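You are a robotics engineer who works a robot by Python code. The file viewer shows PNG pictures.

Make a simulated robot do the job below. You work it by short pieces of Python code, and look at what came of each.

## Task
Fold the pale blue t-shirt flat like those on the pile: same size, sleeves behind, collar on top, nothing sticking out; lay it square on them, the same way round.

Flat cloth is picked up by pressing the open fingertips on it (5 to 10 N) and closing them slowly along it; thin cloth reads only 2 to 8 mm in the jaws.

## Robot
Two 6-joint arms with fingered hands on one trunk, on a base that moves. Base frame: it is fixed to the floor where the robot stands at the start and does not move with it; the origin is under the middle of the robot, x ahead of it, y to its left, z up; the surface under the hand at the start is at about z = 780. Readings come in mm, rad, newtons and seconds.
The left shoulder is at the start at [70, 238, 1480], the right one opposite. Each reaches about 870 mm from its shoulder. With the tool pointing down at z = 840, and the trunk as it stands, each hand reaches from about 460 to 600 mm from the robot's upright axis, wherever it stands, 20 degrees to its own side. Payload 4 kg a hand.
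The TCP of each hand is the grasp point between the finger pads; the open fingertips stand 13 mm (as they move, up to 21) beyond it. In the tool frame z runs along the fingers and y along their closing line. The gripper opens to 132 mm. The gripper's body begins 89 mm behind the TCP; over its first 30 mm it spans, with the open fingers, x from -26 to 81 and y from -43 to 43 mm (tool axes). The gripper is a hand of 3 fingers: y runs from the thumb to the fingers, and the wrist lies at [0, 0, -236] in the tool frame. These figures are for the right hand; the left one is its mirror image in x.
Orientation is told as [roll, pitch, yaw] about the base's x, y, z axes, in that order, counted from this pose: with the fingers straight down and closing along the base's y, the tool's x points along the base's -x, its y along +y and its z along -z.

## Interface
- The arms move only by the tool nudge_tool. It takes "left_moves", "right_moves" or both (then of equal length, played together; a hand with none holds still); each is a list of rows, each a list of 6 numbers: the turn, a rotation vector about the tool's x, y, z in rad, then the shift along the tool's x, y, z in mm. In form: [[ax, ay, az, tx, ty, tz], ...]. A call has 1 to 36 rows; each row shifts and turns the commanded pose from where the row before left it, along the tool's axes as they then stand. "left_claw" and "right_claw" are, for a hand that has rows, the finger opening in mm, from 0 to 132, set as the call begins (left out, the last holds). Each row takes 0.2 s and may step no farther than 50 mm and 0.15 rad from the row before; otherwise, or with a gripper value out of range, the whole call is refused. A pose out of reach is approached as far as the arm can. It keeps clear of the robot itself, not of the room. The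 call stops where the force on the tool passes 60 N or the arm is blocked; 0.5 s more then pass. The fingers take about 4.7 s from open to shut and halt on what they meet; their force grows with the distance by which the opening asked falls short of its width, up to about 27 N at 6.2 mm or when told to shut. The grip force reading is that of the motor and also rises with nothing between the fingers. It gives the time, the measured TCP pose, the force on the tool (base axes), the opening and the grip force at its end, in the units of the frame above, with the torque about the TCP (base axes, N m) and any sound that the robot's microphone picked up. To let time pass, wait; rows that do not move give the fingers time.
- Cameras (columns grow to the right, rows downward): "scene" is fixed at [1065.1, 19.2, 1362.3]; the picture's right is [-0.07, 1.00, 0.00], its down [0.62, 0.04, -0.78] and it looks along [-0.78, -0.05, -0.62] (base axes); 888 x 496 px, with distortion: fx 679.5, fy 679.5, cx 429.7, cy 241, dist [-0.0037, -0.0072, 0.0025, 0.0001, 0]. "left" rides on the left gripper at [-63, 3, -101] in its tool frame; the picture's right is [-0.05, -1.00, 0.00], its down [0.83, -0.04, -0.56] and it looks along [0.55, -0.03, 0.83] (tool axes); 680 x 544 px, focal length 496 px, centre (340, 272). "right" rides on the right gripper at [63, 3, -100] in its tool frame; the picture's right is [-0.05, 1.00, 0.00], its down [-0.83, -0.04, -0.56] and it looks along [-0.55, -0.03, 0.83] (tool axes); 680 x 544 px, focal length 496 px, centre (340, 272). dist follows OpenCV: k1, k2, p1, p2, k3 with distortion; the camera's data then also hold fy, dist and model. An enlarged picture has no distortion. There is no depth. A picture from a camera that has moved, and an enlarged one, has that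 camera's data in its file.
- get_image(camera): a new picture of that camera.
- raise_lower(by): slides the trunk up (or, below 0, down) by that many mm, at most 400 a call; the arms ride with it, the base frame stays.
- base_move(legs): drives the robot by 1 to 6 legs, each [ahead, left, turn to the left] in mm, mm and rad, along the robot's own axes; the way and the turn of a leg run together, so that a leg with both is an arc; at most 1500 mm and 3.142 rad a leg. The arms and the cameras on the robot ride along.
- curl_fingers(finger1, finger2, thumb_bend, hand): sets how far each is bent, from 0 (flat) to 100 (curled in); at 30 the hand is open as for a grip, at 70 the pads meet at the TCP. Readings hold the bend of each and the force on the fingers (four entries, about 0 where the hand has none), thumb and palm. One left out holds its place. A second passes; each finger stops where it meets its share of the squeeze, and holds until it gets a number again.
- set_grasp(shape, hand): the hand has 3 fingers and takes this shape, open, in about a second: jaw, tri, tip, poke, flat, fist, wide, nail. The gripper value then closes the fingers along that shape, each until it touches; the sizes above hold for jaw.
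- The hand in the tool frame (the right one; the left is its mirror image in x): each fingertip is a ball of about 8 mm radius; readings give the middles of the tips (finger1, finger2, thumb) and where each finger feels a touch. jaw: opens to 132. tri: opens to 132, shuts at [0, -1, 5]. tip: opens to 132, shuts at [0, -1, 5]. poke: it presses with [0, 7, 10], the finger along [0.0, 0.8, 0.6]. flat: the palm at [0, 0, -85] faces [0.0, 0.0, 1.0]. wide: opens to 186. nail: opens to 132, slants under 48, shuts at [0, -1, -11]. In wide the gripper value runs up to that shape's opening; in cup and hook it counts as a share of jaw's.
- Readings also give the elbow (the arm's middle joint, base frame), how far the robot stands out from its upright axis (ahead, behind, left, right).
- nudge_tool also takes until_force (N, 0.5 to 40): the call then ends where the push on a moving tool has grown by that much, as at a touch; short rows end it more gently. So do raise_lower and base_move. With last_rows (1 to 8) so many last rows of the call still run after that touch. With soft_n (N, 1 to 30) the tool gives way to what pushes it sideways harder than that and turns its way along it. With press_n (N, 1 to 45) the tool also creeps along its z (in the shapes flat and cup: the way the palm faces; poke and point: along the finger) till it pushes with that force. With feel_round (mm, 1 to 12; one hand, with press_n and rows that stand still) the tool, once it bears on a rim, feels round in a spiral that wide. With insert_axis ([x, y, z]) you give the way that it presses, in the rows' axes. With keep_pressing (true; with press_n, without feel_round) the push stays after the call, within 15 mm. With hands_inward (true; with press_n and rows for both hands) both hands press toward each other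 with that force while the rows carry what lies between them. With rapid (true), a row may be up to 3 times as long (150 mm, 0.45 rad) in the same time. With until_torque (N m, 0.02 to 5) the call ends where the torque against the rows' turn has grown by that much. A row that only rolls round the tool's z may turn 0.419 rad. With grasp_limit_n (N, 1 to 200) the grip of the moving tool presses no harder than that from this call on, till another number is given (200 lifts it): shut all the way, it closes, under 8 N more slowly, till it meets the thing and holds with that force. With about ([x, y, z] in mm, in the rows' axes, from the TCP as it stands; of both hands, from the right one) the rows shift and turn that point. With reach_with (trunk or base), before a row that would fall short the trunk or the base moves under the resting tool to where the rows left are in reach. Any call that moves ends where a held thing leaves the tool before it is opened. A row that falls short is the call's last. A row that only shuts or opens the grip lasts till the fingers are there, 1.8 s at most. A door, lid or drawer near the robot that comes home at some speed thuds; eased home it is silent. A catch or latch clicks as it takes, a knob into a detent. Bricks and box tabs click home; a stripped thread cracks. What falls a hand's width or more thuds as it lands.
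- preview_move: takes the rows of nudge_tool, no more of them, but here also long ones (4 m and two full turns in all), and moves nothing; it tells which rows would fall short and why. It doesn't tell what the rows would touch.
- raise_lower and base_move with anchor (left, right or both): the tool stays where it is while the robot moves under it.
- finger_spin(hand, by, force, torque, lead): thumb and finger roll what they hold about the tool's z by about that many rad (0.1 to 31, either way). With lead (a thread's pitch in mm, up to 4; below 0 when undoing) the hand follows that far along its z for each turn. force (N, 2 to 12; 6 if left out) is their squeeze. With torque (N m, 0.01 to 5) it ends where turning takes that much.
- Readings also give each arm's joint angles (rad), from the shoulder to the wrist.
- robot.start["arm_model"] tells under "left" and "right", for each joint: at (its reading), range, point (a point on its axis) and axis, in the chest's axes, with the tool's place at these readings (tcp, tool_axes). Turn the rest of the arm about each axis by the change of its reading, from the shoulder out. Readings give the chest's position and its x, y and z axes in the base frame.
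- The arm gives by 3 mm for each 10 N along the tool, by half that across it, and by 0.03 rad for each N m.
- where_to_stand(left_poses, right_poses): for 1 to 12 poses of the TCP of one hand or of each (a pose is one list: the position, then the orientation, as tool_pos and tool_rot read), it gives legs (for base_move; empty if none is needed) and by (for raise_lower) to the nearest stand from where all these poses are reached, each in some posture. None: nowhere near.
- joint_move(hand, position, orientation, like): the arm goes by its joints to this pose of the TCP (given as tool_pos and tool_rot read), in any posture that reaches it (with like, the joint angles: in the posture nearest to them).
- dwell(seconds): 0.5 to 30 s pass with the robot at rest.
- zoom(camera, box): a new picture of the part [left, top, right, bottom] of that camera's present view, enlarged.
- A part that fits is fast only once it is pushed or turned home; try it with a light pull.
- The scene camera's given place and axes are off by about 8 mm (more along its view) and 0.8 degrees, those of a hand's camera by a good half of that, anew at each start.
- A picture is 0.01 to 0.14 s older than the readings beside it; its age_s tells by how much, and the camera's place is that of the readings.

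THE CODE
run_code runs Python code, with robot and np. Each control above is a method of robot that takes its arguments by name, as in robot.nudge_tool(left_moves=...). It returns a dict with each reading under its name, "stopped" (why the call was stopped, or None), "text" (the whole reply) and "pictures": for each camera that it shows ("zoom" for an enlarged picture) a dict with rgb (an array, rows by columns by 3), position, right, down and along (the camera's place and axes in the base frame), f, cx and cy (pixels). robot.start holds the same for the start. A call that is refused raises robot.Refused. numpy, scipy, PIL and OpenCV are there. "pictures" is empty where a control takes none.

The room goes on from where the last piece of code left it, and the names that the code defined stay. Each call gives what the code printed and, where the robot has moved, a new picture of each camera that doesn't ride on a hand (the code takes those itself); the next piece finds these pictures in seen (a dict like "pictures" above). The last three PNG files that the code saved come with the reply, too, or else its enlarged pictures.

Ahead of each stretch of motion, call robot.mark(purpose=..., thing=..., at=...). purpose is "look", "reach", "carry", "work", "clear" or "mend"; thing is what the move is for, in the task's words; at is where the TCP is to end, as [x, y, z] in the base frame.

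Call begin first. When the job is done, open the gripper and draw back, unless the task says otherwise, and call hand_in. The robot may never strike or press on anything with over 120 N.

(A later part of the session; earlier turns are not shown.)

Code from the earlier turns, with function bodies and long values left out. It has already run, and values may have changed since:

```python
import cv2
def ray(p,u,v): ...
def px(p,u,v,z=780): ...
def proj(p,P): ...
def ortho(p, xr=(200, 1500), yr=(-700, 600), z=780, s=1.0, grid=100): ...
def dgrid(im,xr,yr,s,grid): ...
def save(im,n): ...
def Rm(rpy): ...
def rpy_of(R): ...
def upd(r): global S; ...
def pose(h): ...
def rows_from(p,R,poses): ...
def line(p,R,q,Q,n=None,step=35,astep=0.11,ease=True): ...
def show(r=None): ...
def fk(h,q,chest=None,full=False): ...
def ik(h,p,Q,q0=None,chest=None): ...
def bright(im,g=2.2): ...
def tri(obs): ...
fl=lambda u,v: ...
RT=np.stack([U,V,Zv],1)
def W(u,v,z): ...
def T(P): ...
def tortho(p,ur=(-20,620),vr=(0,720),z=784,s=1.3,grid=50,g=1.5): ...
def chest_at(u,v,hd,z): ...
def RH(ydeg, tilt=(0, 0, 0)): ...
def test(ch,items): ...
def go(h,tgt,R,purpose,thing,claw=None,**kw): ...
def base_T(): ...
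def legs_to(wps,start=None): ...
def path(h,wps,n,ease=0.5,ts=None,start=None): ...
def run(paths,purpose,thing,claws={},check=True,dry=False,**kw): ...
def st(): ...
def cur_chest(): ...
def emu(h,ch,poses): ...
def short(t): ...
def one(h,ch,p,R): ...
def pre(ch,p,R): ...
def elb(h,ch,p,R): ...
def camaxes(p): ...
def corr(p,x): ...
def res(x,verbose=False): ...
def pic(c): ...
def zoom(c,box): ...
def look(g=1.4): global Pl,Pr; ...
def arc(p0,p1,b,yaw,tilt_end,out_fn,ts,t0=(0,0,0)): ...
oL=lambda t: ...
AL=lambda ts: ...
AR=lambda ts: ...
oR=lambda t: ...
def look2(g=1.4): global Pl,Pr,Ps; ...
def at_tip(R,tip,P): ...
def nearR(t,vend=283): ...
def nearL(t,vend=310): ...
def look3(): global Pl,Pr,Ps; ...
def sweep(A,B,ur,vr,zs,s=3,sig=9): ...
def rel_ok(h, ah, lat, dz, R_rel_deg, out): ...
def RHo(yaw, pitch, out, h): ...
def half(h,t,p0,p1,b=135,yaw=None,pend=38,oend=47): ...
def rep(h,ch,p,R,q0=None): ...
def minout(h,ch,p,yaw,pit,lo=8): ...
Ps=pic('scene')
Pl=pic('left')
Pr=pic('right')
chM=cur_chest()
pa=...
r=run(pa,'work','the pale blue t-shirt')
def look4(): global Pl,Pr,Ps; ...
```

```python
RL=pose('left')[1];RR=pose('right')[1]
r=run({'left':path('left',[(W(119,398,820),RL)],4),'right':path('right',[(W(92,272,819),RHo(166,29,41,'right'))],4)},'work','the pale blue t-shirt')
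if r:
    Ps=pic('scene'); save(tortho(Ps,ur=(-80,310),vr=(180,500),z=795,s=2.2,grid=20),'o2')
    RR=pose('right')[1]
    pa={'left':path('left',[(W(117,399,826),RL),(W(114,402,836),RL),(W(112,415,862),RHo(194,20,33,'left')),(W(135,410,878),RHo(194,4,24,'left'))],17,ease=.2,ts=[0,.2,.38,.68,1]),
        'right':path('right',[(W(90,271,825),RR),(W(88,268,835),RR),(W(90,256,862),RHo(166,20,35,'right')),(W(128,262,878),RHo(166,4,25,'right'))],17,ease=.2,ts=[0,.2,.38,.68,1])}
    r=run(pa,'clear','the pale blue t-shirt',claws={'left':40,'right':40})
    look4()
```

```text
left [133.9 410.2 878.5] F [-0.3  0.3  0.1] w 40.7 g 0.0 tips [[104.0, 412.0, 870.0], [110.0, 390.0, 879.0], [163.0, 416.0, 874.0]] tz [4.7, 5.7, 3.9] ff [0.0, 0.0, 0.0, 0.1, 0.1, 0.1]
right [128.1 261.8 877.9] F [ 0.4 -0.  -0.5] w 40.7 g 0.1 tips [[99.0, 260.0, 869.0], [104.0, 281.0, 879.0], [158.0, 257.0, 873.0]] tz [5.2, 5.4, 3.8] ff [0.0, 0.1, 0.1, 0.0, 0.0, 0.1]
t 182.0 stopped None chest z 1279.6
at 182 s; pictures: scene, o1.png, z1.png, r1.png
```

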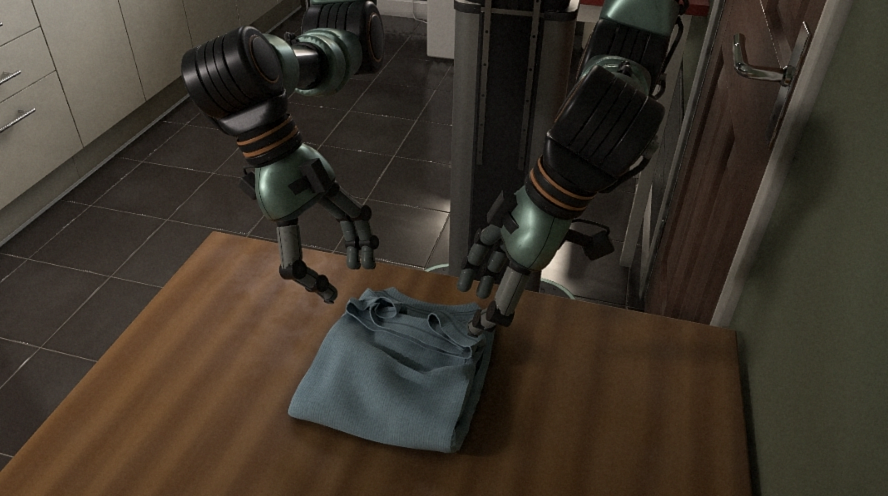

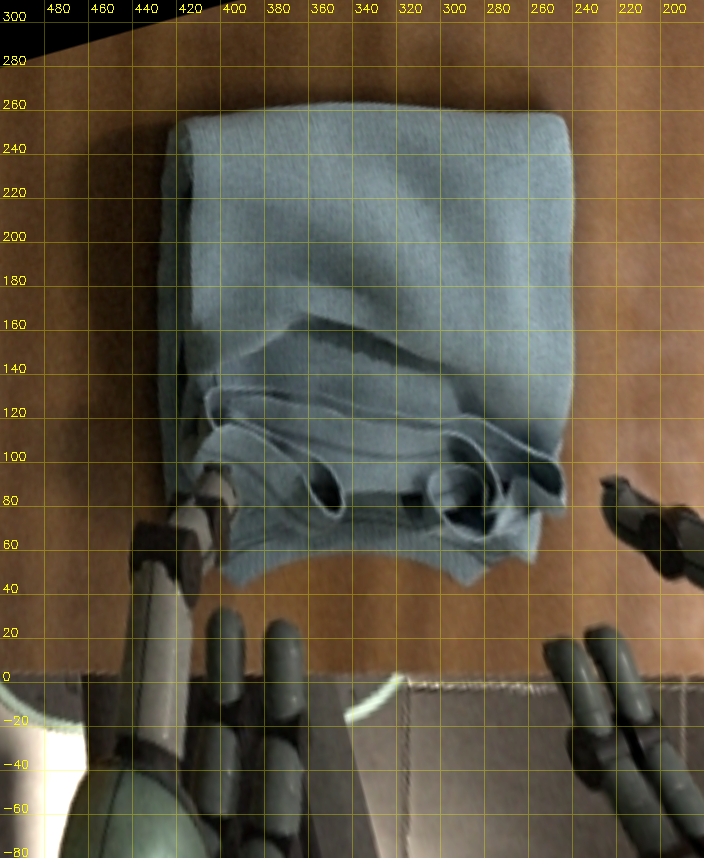

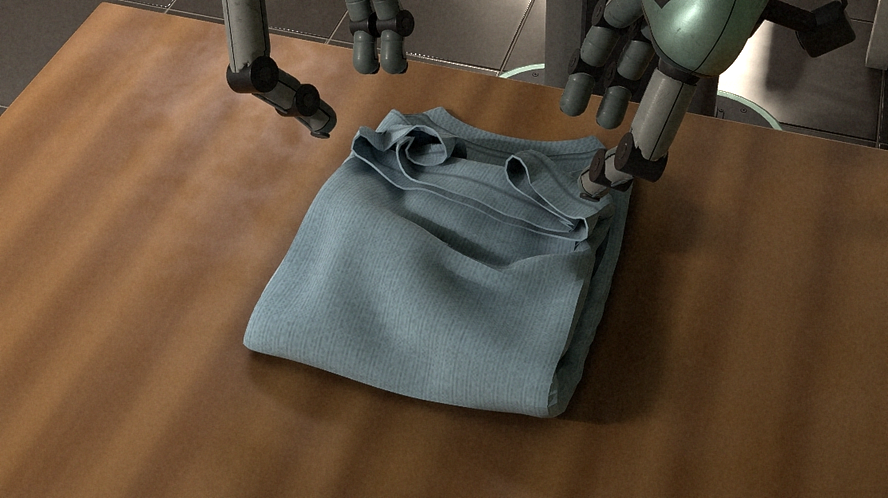

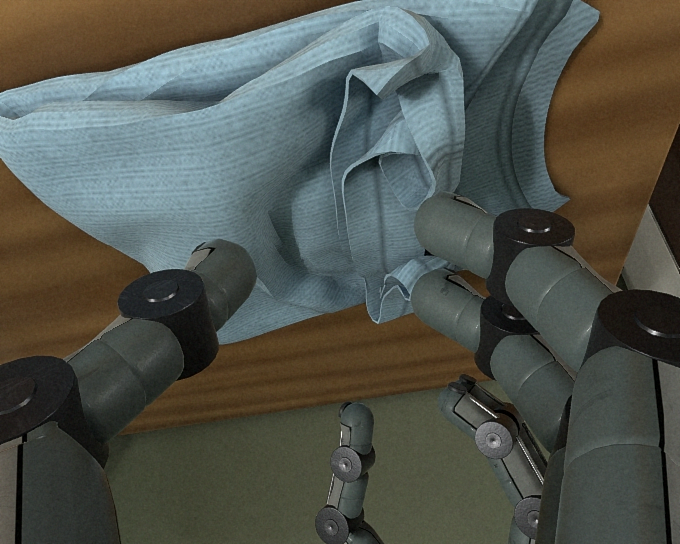

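```python
Zs=zoom('scene',[230,230,560,496])
for nm,a,b_ in [('R corner',(353,152),(351,72)),('L corner',(586,234),(378,322)),('ruck',(505,268),(290,275)),('fold R',(245,345),(0,100))]:
    X,e=tri([(Zs,*a),(Pr,*b_)]); print(nm,T(X).round(),np.round(e,1))
save(bright(Pl['rgb'],1.6),'l1')
Zs2=zoom('scene',[330,270,510,390]); save(bright(Zs2['rgb'],1.7),'z1')
zs=np.arange(782,850,2); H,Q=sweep(Pl,Pr,(60,270),(240,440),zs,sig=12)
print('u\\v',list(range(420,245,-15)))
for u in range(250,65,-15): print(u,' '.join(f"{H[int((270-u)*3),int((440-v)*3)]:4.0f}" if Q[int((270-u)*3),int((440-v)*3)]>.45 else '   .' for v in range(420,245,-15)))
```

```text
R corner [117. 255. 812.] [0.6 1.1]
L corner [148. 412. 822.] [5.2 5.1]
ruck [180. 370. 809.] [4.2 4.5]
fold R [249. 243. 784.] [3.3 6.2]
u\v [420, 405, 390, 375, 360, 345, 330, 315, 300, 285, 270, 255]
250    .    .    .    .    .    .    .    .    .    .    .    .
235    .    .    .    .    .    .    .    .    .    .    .    .
220    .    .    .    .    .    .    .    .    .    .    .    .
205    .    .    .    .    .    .    .    .    .    .    .    .
190    .    .    .    .  816    .    .    .    .    .    .    .
175    .    .    .    .  808  814  812  814    .    .    .    .
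160    .    .    .    .    .  816  816  816    .    .    .    .
145    .    .    .    .  782    .    .    .    .    .    .    .
130    .    .    .  786  782  816    .    .    .    .    .    .
115    .    .    .    .    .    .    .    .    .    .    .    .
100    .    .    .    .    .    .    .    .    .    .    .    .
85    .    .    .    .    .    .    .    .    .    .    .  838
70    .    .    .  786  784  784  782  782    .    .    .    .
at 182 s; pictures: l1.png, z1.png
```

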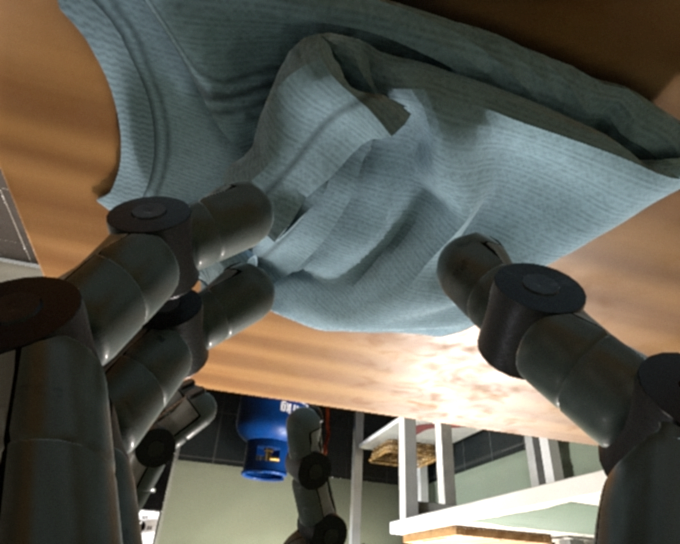

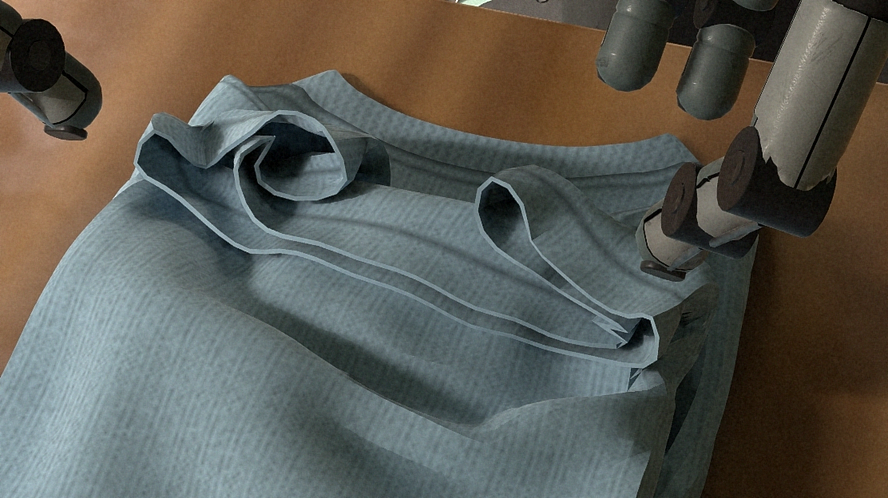

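```python
Zr=zoom('right',[240,0,540,340]); im=bright(Zr['rgb'],1.3).copy()
for nm,(a,b_),col in [('A',(138,170),(255,0,0)),('B',(250,253),(0,255,0)),('C',(430,305),(255,255,0)),('D',(640,365),(255,0,255)),('E',(490,180),(0,255,255))]:
    for z in (805,815,825,835):
        X=px(Zs2,a,b_,z); u,v=proj(Zr,X); cv2.circle(im,(int(u),int(v)),3,col,-1); cv2.putText(im,nm+str(z),(int(u)+4,int(v)),0,.38,col,1)
    print(nm,[T(px(Zs2,a,b_,z)).round().tolist() for z in (815,825)])
save(im,'z1')
def onv(P,u,v,vv):
    d=RT.T@ray(P,u,v); o=T(P['position']); return (o+d*(vv-o[1])/d[1]).round()
print('right edge of top half',[onv(Pr,*a,256) for a in [(300,55),(230,95),(150,118)]])
print('left edge of top half',[onv(Pl,*a,413) for a in [(420,88),(490,110),(560,135)]])
```

```text
A [[119.0, 257.0, 815.0], [129.0, 261.0, 825.0]]
B [[141.0, 297.0, 815.0], [150.0, 301.0, 825.0]]
C [[146.0, 349.0, 815.0], [155.0, 352.0, 825.0]]
D [[151.0, 407.0, 815.0], [160.0, 409.0, 825.0]]
E [[96.0, 352.0, 815.0], [106.0, 355.0, 825.0]]
right edge of top half [array([134., 256., 795.]), array([159., 256., 805.]), array([189., 256., 804.])]
left edge of top half [array([155., 413., 803.]), array([181., 413., 804.]), array([208., 413., 806.])]
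at 182 s; pictures: z1.png
```

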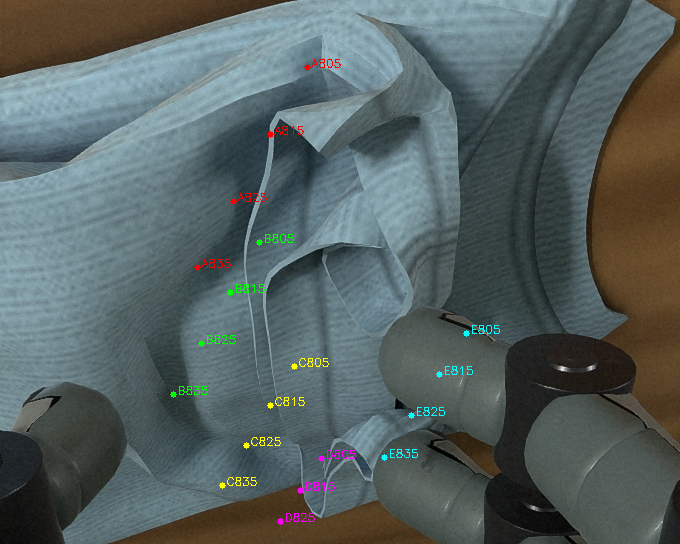

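```python
tipT=[0,-38,4]
def TL(P,out,pit=-13): R=RHo(190,pit,out,'left'); return (at_tip(R,tipT,P),R)
def TR(P,out,pit=-13): R=RHo(170,pit,out,'right'); return (at_tip(R,tipT,P),R)
Lw=[TL((176,397,835),20),TL((171,397,814),20)]; Rw=[TR((156,272,835),22),TR((149,272,812),22)]
L2=[TL((125,395,813.5),27)]; R2=[TR((105,273,811.5),29)]
L3=[TL((66,391,803),35)]; R3=[TR((56,276,802),35)]
pa={'left':path('left',Lw,9)+path('left',L2,6,ease=0,start=Lw[-1])+path('left',L3,8,ease=0,start=L2[-1]),
    'right':path('right',Rw,9)+path('right',R2,6,ease=0,start=Rw[-1])+path('right',R3,8,ease=0,start=R2[-1])}
run(pa,'work','x',dry=True)
r=run({h:pa[h][:15] for h in pa},'work','the pale blue t-shirt',claws={'left':58,'right':58})
if r: look4()
```

```text
left max step 10.9 0.055
right max step 11.6 0.055
every row is in reach
left fingertips at the last pose, as now bent (base frame): [[413.0, 55.0, 814.0], [413.0, 35.0, 827.0], [467.0, 35.0, 805.0]]
right fingertips at the last pose, as now bent (base frame): [[374.0, -71.0, 813.0], [382.0, -52.0, 824.0], [432.0, -75.0, 803.0]]
left [ 90.4 394.4 827.6] F [0.3 0.7 0. ] w 58.0 g 0.0 tips [[52.0, 401.0, 829.0], [55.0, 379.0, 839.0], [126.0, 395.0, 814.0]] tz [4.8, 4.9, 3.5] ff [0.1, 0.0, 0.0, 0.0, 0.0, 0.0]
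right [ 69.1 272.5 825. ] F [ 0.5 -0.1 -0.3] w 57.6 g 0.1 tips [[30.0, 266.0, 826.0], [34.0, 286.0, 837.0], [104.0, 273.0, 811.0]] tz [4.8, 4.6, 4.2] ff [0.0, 0.0, 0.0, 0.0, 0.0, 0.1]
t 185.5 stopped None chest z 1279.6
at 186 s; pictures: scene, o1.png, z1.png, r1.png
```

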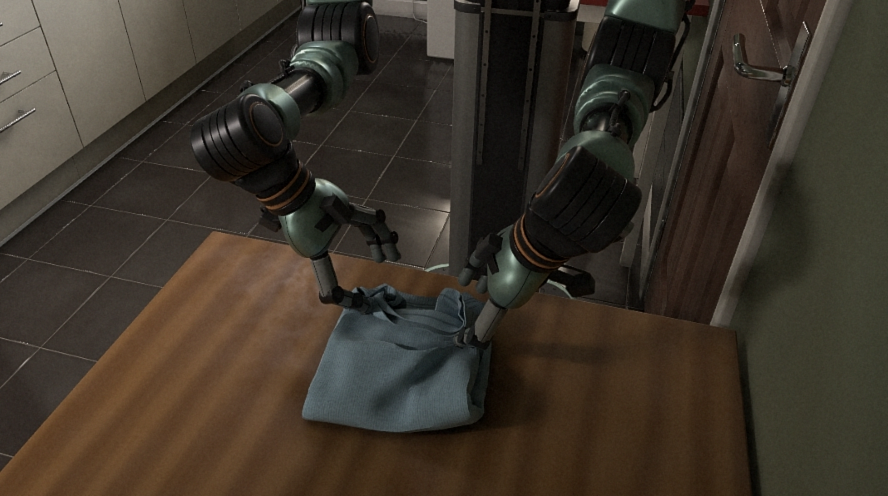

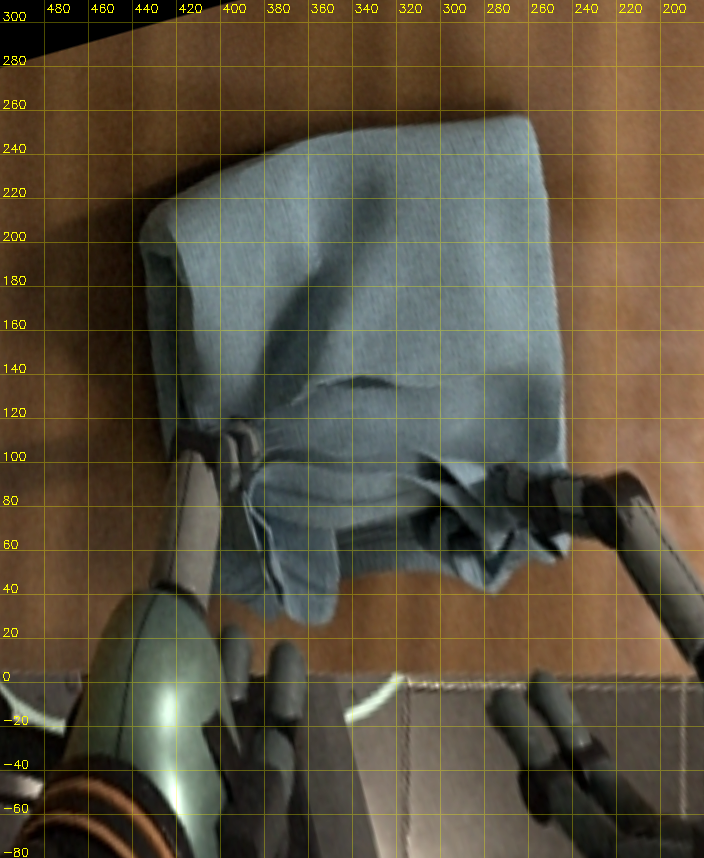

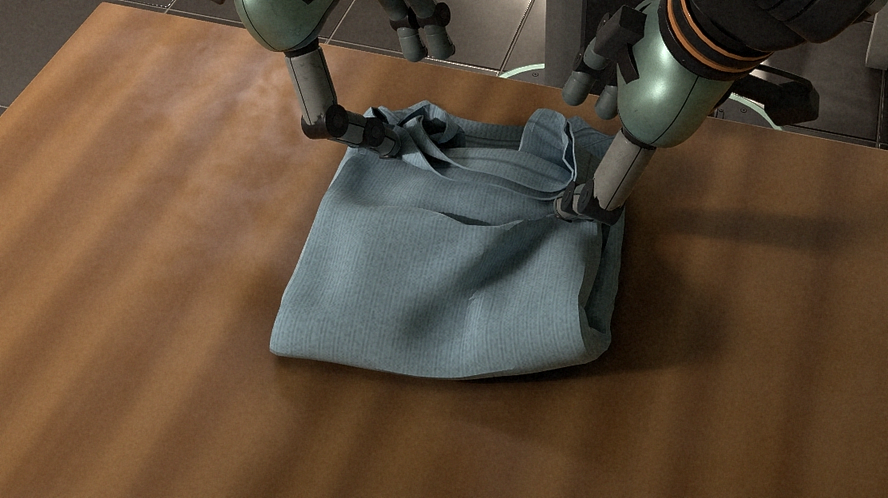

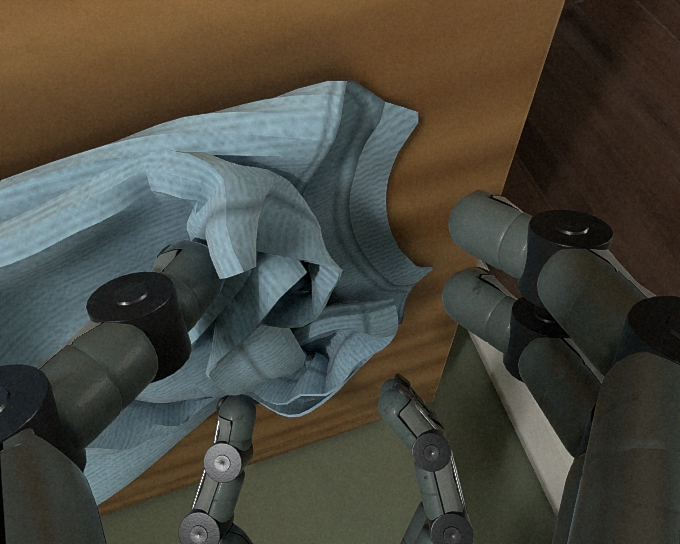

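```python
r=run({'left':path('left',[TL((150,396,813),23),TL((174,397,813),20)],8,ease=.3)},'mend','the pale blue t-shirt')
if r:
    look4(); save(bright(Pl['rgb'],1.5),'r1')
```

```text
left [138.5 395.2 826. ] F [-0.7  0.7  0.3] w 58.0 g 0.0 tips [[100.0, 401.0, 828.0], [103.0, 379.0, 835.0], [174.0, 397.0, 813.0]] tz [4.8, 4.9, 3.5] ff [0.0, 0.0, 0.0, 0.0, 0.1, 0.0]
right [ 69.4 272.5 825.1] F [ 0.5  0.  -0.5] w 57.6 g 0.0 tips [[31.0, 266.0, 826.0], [35.0, 286.0, 837.0], [104.0, 273.0, 811.0]] tz [4.8, 4.6, 4.2] ff [0.0, 0.0, 0.1, 0.0, 0.0, 0.0]
t 188.1 stopped None chest z 1279.6
at 188 s; pictures: scene, o1.png, z1.png, r1.png
```

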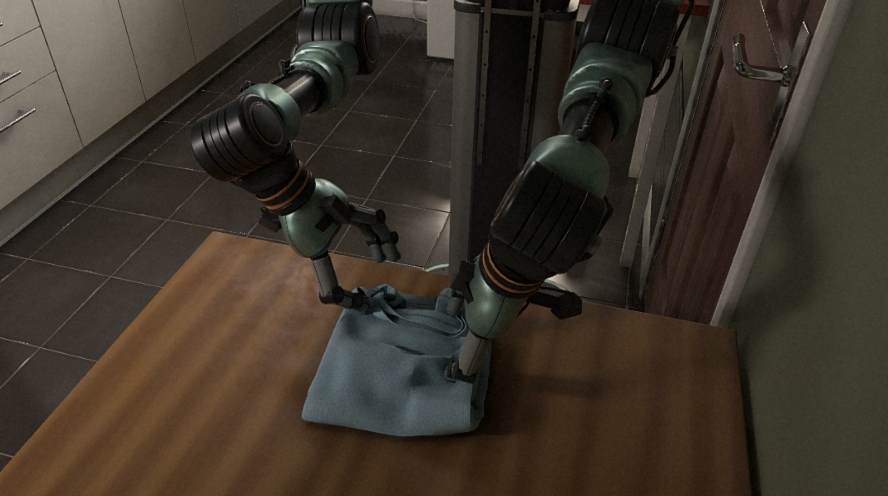

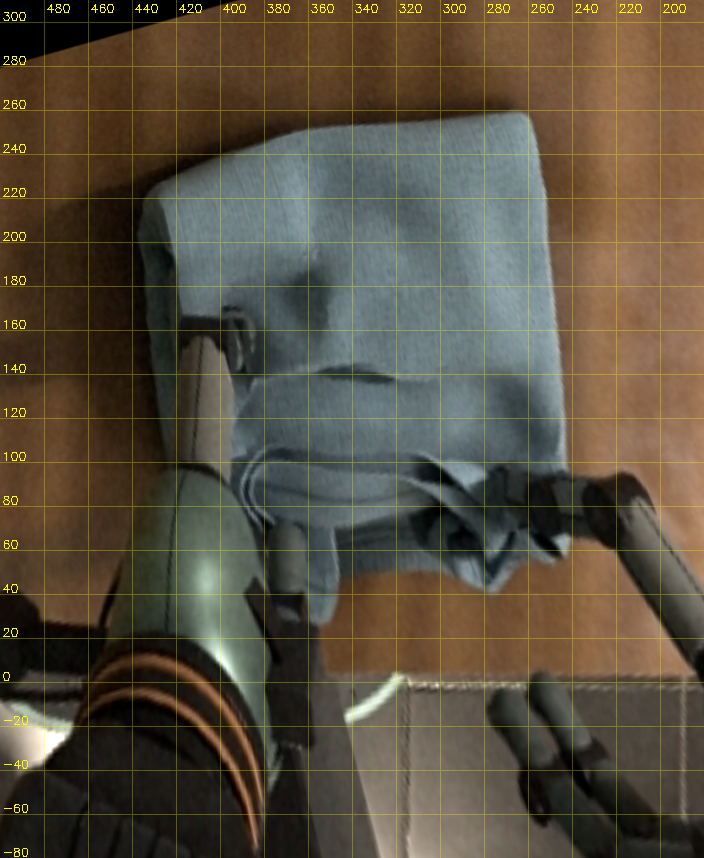

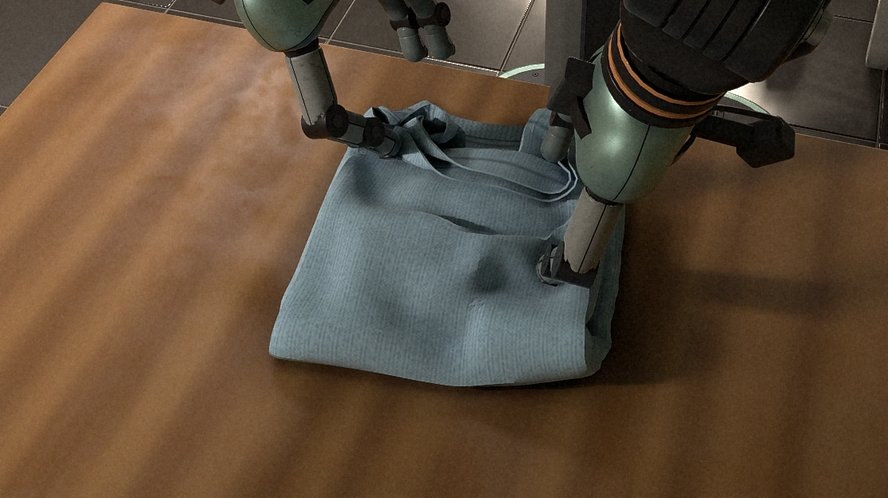

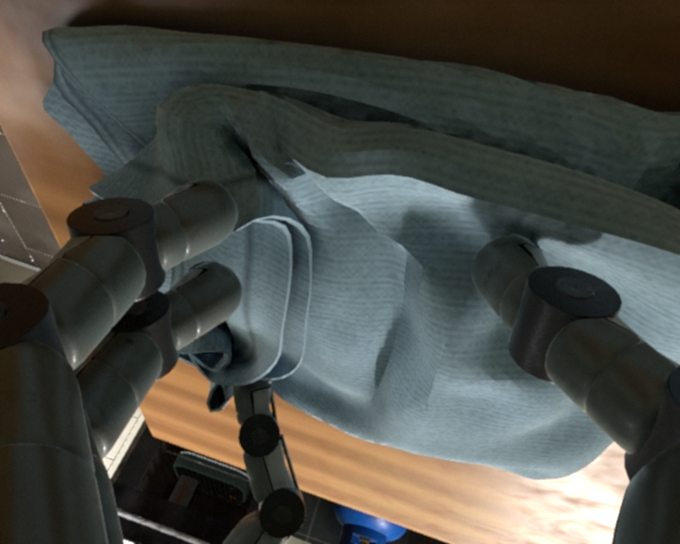

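```python
Rp=RHo(188,-1,13,'left')
pa={'left':path('left',[TL((182,396,826),20,-12),(W(184,394,838),RHo(188,-4,17,'left')),(W(186,394,812),Rp)],10,ts=[0,.25,.6,1])}
r=run(pa,'work','the pale blue t-shirt')
if r:
    upd(robot.nudge_tool(left_moves=[[0]*6]*5,press_n=4,keep_pressing=True)); look4()
```

```text
left [186.2 393.  805.8] F [0.  1.2 0.9] w 58.0 g 0.0 tips [[148.0, 398.0, 800.0], [150.0, 375.0, 806.0], [224.0, 397.0, 801.0]] tz [4.8, 4.9, 3.5] ff [0.0, 0.0, 0.0, 0.0, 0.0, 0.1]
right [ 69.4 272.5 825.1] F [ 0.4 -0.  -0.2] w 57.6 g 0.1 tips [[31.0, 266.0, 826.0], [35.0, 286.0, 837.0], [104.0, 273.0, 811.0]] tz [4.8, 4.6, 4.2] ff [0.0, 0.0, 0.1, 0.1, 0.0, 0.1]
t 192.4 stopped None chest z 1279.6
at 193 s; pictures: scene, o1.png, z1.png, r1.png
```

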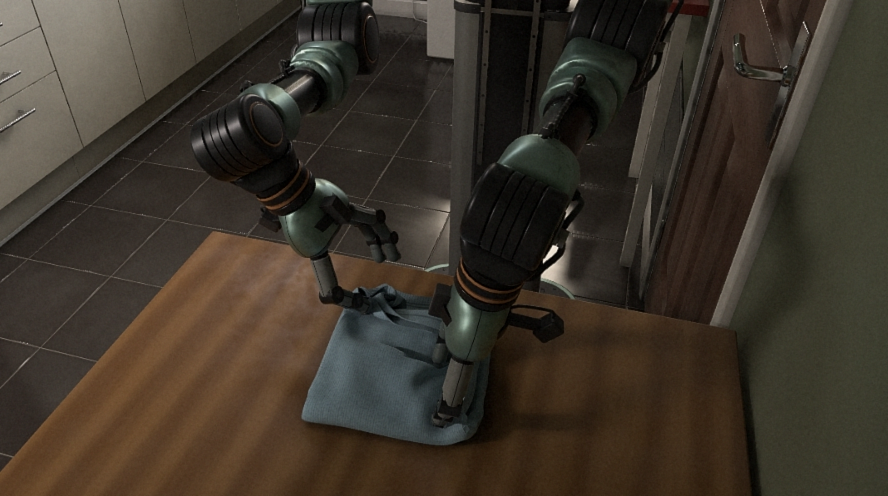

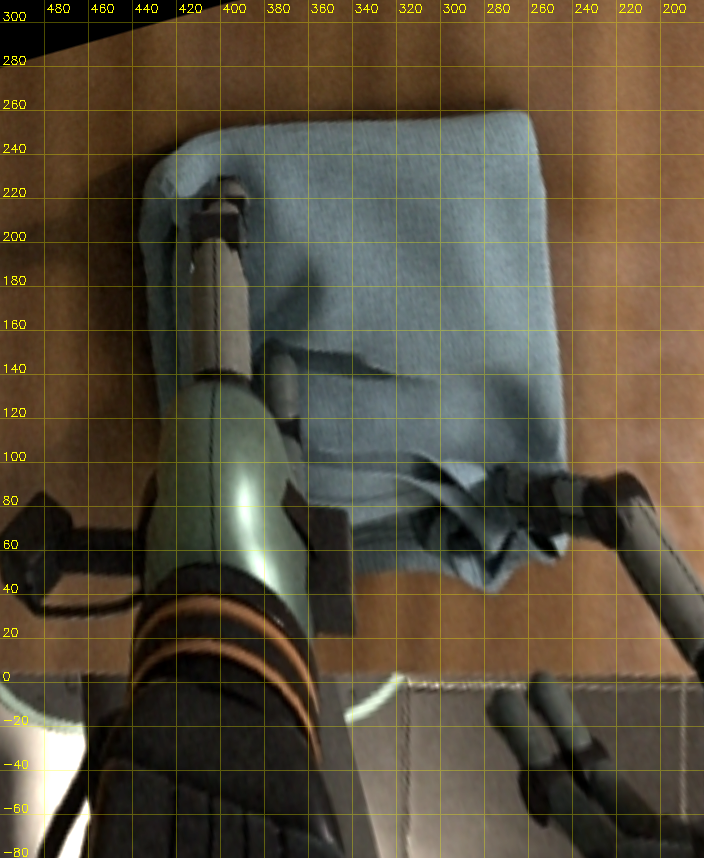

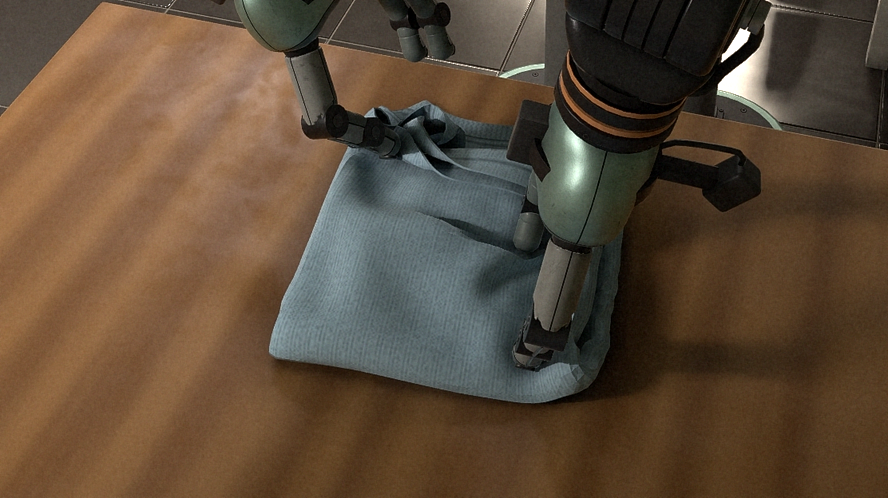

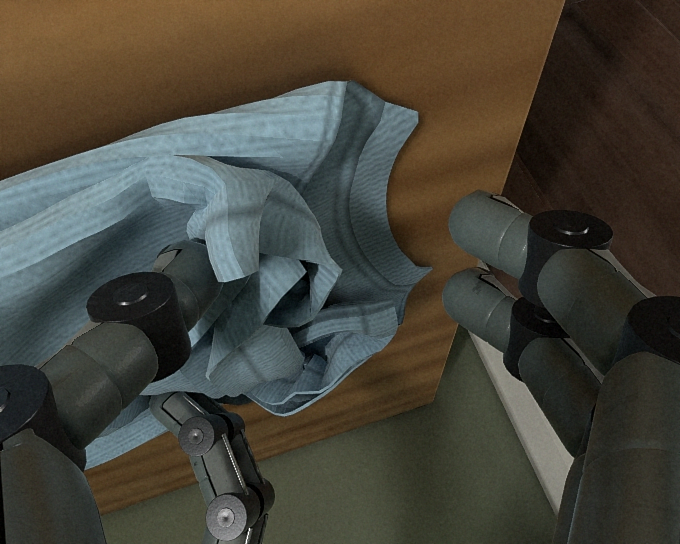

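```python
upd(robot.nudge_tool(left_moves=[[0]*6]*3,press_n=4,keep_pressing=True)); st()
r=run({'right':path('right',[TR((88,275,817),31),TR((68,277,812),34),TR((50,278,803),36)],10,ease=.2)},'work','the pale blue t-shirt')
if r: look4()
```

```text
left [186.3 392.8 804.3] F [0.  1.2 2.3] w 57.2 g 0.1 tips [[148.0, 398.0, 799.0], [151.0, 375.0, 804.0], [224.0, 397.0, 798.0]] tz [4.8, 4.9, 5.0] ff [0.0, 0.1, 0.0, 0.0, 0.0, 0.0]
right [ 69.4 272.5 825.1] F [ 0.6  0.  -0.3] w 57.6 g 0.1 tips [[31.0, 266.0, 826.0], [35.0, 286.0, 837.0], [104.0, 273.0, 811.0]] tz [4.8, 4.6, 4.2] ff [0.0, 0.0, 0.1, 0.0, 0.0, 0.1]
t 193.6 stopped None chest z 1279.6
left [186.2 392.4 803.6] F [-0.3  1.7  3.6] w 57.6 g 0.0 tips [[148.0, 398.0, 796.0], [151.0, 375.0, 803.0], [224.0, 397.0, 799.0]] tz [6.4, 4.9, 3.3] ff [0.1, 0.0, 0.0, 0.0, 0.0, 0.1]
right [ 13.9 276.  816.8] F [ 0.8  0.1 -0.1] w 58.0 g 0.1 tips [[-25.0, 269.0, 817.0], [-21.0, 288.0, 830.0], [49.0, 278.0, 803.0]] tz [4.8, 4.6, 4.2] ff [0.0, 0.0, 0.1, 0.0, 0.0, 0.0]
t 196.1 stopped None chest z 1279.6
at 196 s; pictures: scene, o1.png, z1.png, r1.png
```

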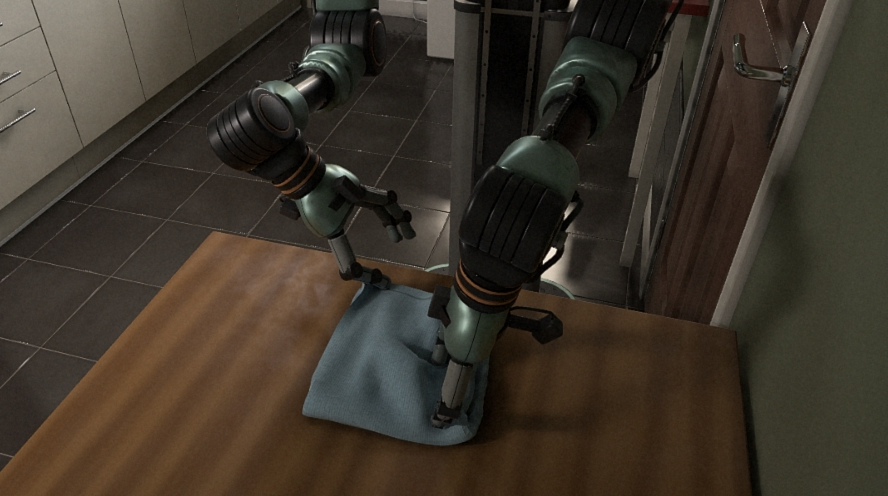

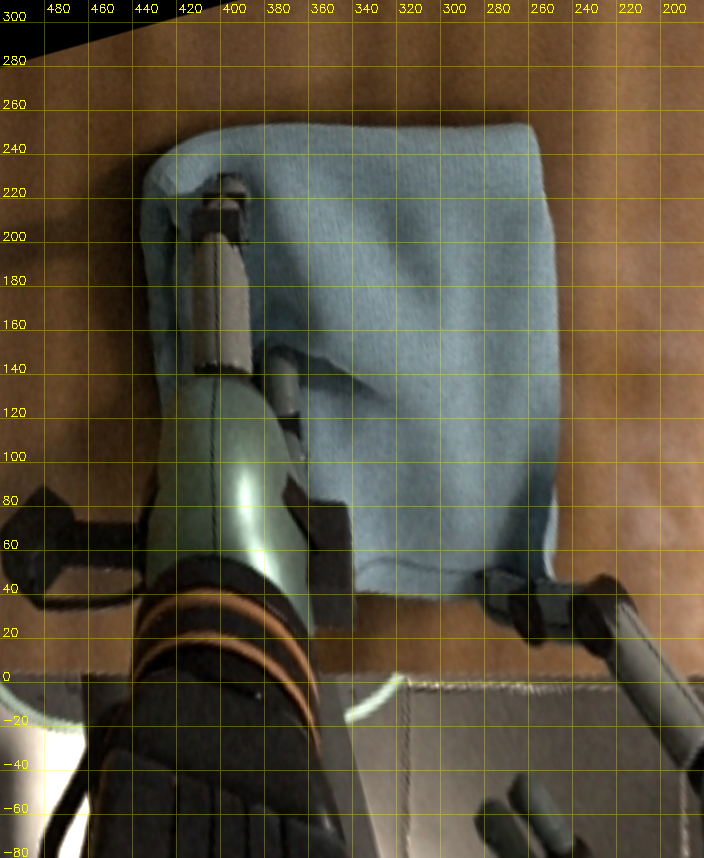

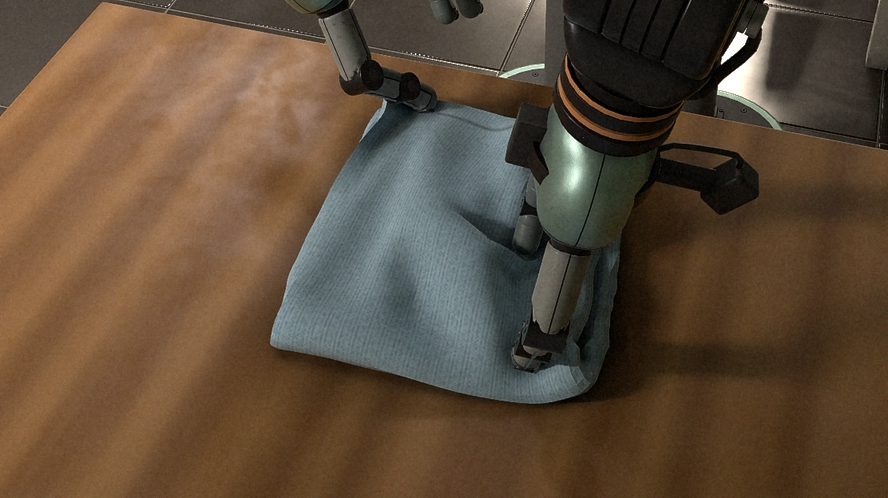

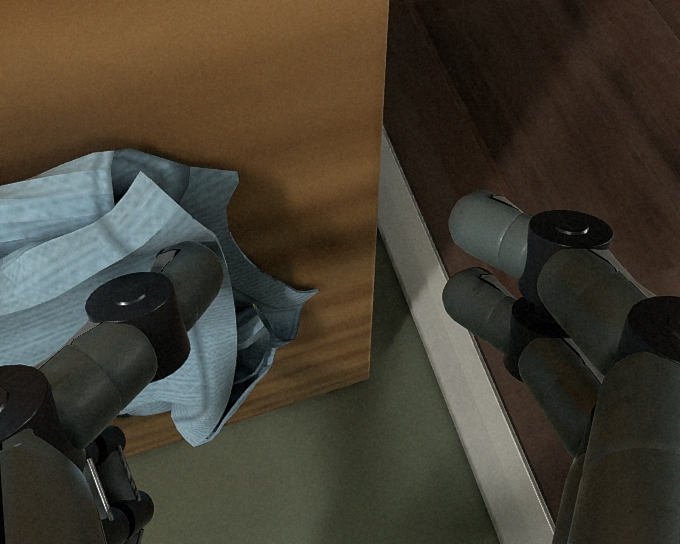

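```python
Rp=RHo(172,-1,14,'right')
pa={'left':path('left',[(W(186,393,822),RHo(188,-2,16,'left')),(W(150,396,850),RHo(189,-8,23,'left')),TL((140,394,840),28)],14,ts=[0,.3,.7,1]),
    'right':path('right',[TR((50,277,822),36),(W(120,280,845),RHo(171,-6,26,'right')),(W(180,283,828),RHo(172,-1,17,'right')),(W(182,283,807),Rp)],14,ts=[0,.18,.55,.8,1])}
r=run(pa,'work','the pale blue t-shirt')
if r:
    upd(robot.nudge_tool(right_moves=[[0]*6]*6,press_n=4,keep_pressing=True)); look4(); save(bright(Pl['rgb'],1.5),'r1')
```

```text
left [103.8 393.9 852.8] F [-0.2  0.6  0.1] w 57.6 g 0.0 tips [[65.0, 400.0, 852.0], [69.0, 379.0, 864.0], [140.0, 394.0, 839.0]] tz [6.4, 4.9, 3.3] ff [0.1, 0.0, 0.1, 0.0, 0.0, 0.0]
right [182.2 284.2 804.4] F [ 0.6 -0.5  2.6] w 57.6 g 0.1 tips [[144.0, 279.0, 799.0], [147.0, 301.0, 805.0], [220.0, 281.0, 798.0]] tz [4.8, 4.6, 4.7] ff [0.0, 0.0, 0.0, 0.1, 0.0, 0.0]
t 201.6 stopped None chest z 1279.6
at 202 s; pictures: scene, o1.png, z1.png, r1.png
```

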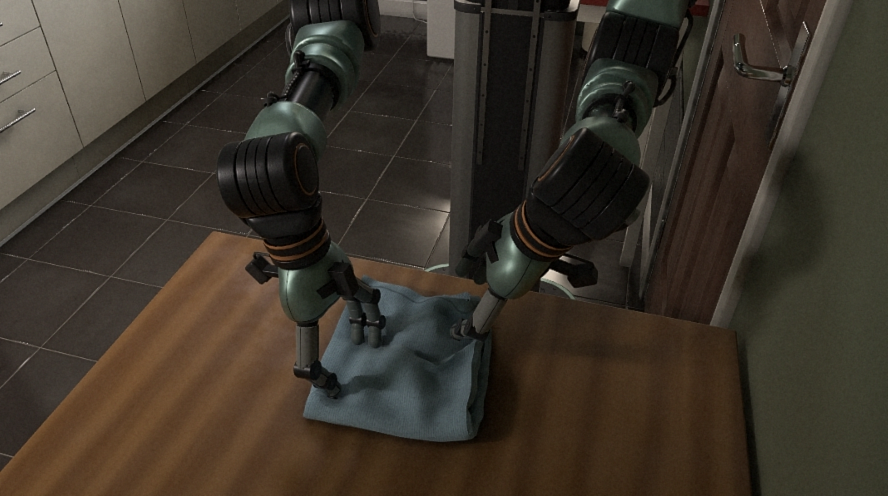

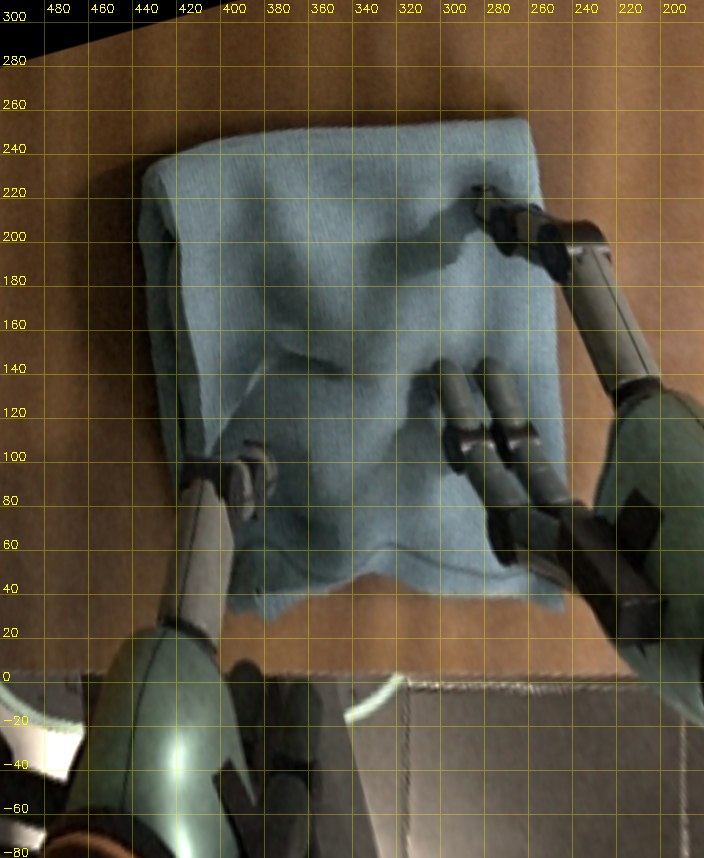

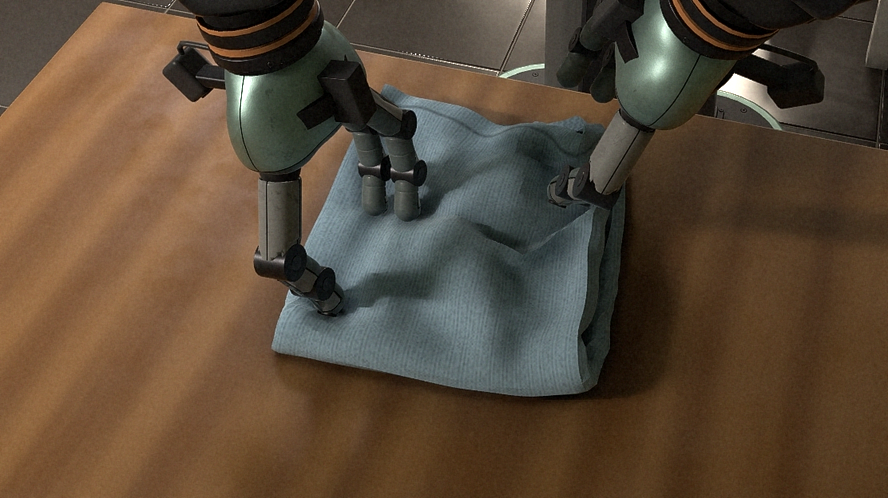

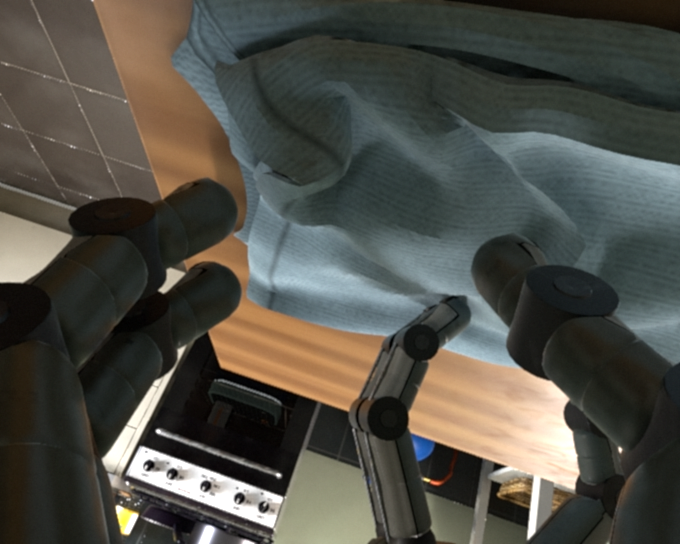

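```python
Zl=zoom('left',[160,10,460,250]); Zs2=zoom('scene',[390,270,510,350]); im=bright(Zl['rgb'],2).copy()
save(im,'z1'); save(bright(Zs2['rgb'],2),'z2'); save(bright(Pr['rgb'],1.3),'r1')
for nm,a in dict(tip=(258,166),fold=(345,95),corner=(217,66),top=(305,185)).items(): print(nm,[T(px(Pl,*a,z)).round().tolist() for z in (795,805,815,825)])
```

```text
tip [[53.0, 349.0, 795.0], [58.0, 362.0, 805.0], [63.0, 375.0, 815.0], [68.0, 387.0, 825.0]]
fold [[84.0, 395.0, 795.0], [87.0, 404.0, 805.0], [89.0, 413.0, 815.0], [91.0, 422.0, 825.0]]
corner [[42.0, 392.0, 795.0], [48.0, 401.0, 805.0], [53.0, 410.0, 815.0], [59.0, 419.0, 825.0]]
top [[73.0, 347.0, 795.0], [76.0, 360.0, 805.0], [79.0, 373.0, 815.0], [82.0, 386.0, 825.0]]
at 202 s; pictures: z1.png, z2.png, r1.png
```

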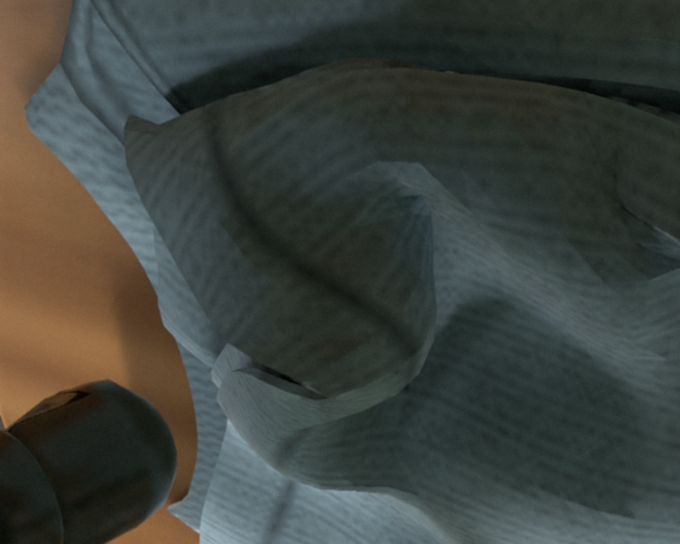

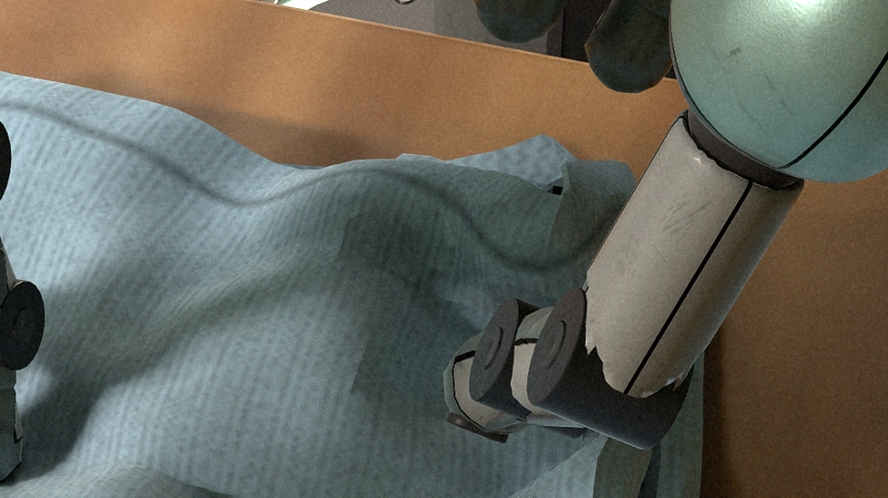

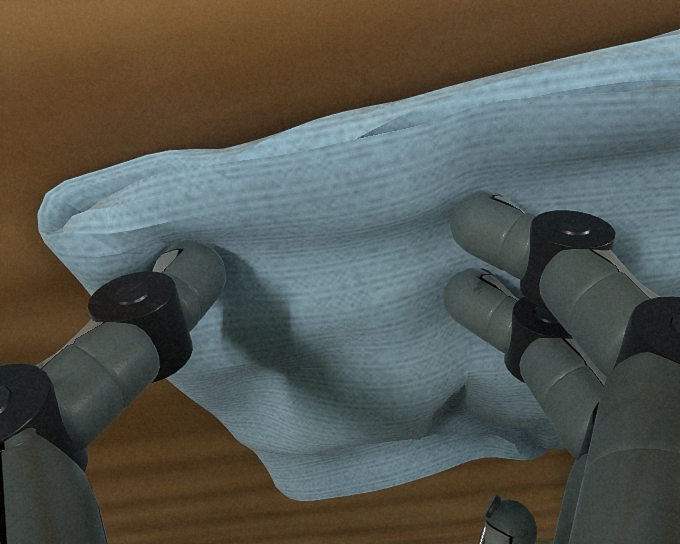

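```python
Lw=[TL((80,362,835),39),TL((68,350,822),43),TL((68,350,808),43)]
pa={'left':path('left',Lw,9)+path('left',[TL((62,385,805),38),TL((58,402,804),35)],8,ease=.2,start=Lw[-1])}
r=run(pa,'work','the pale blue t-shirt')
if r: look4(); save(bright(Pl['rgb'],1.7),'r1')
```

```text
left [ 23.2 402.4 816.7] F [-0.6  0.4  0.2] w 58.0 g 0.2 tips [[-16.0, 408.0, 815.0], [-12.0, 389.0, 830.0], [58.0, 402.0, 804.0]] tz [6.4, 4.9, 2.8] ff [0.0, 0.1, 0.1, 0.0, 0.0, 0.0]
right [182.2 284.2 803.5] F [ 0.3 -0.1  4.3] w 58.0 g 0.0 tips [[144.0, 279.0, 798.0], [147.0, 301.0, 804.0], [219.0, 280.0, 798.0]] tz [4.8, 4.6, 4.1] ff [0.1, 0.0, 0.1, 0.0, 0.0, 0.1]
t 206.3 stopped None chest z 1279.6
at 206 s; pictures: scene, o1.png, z1.png, r1.png
```

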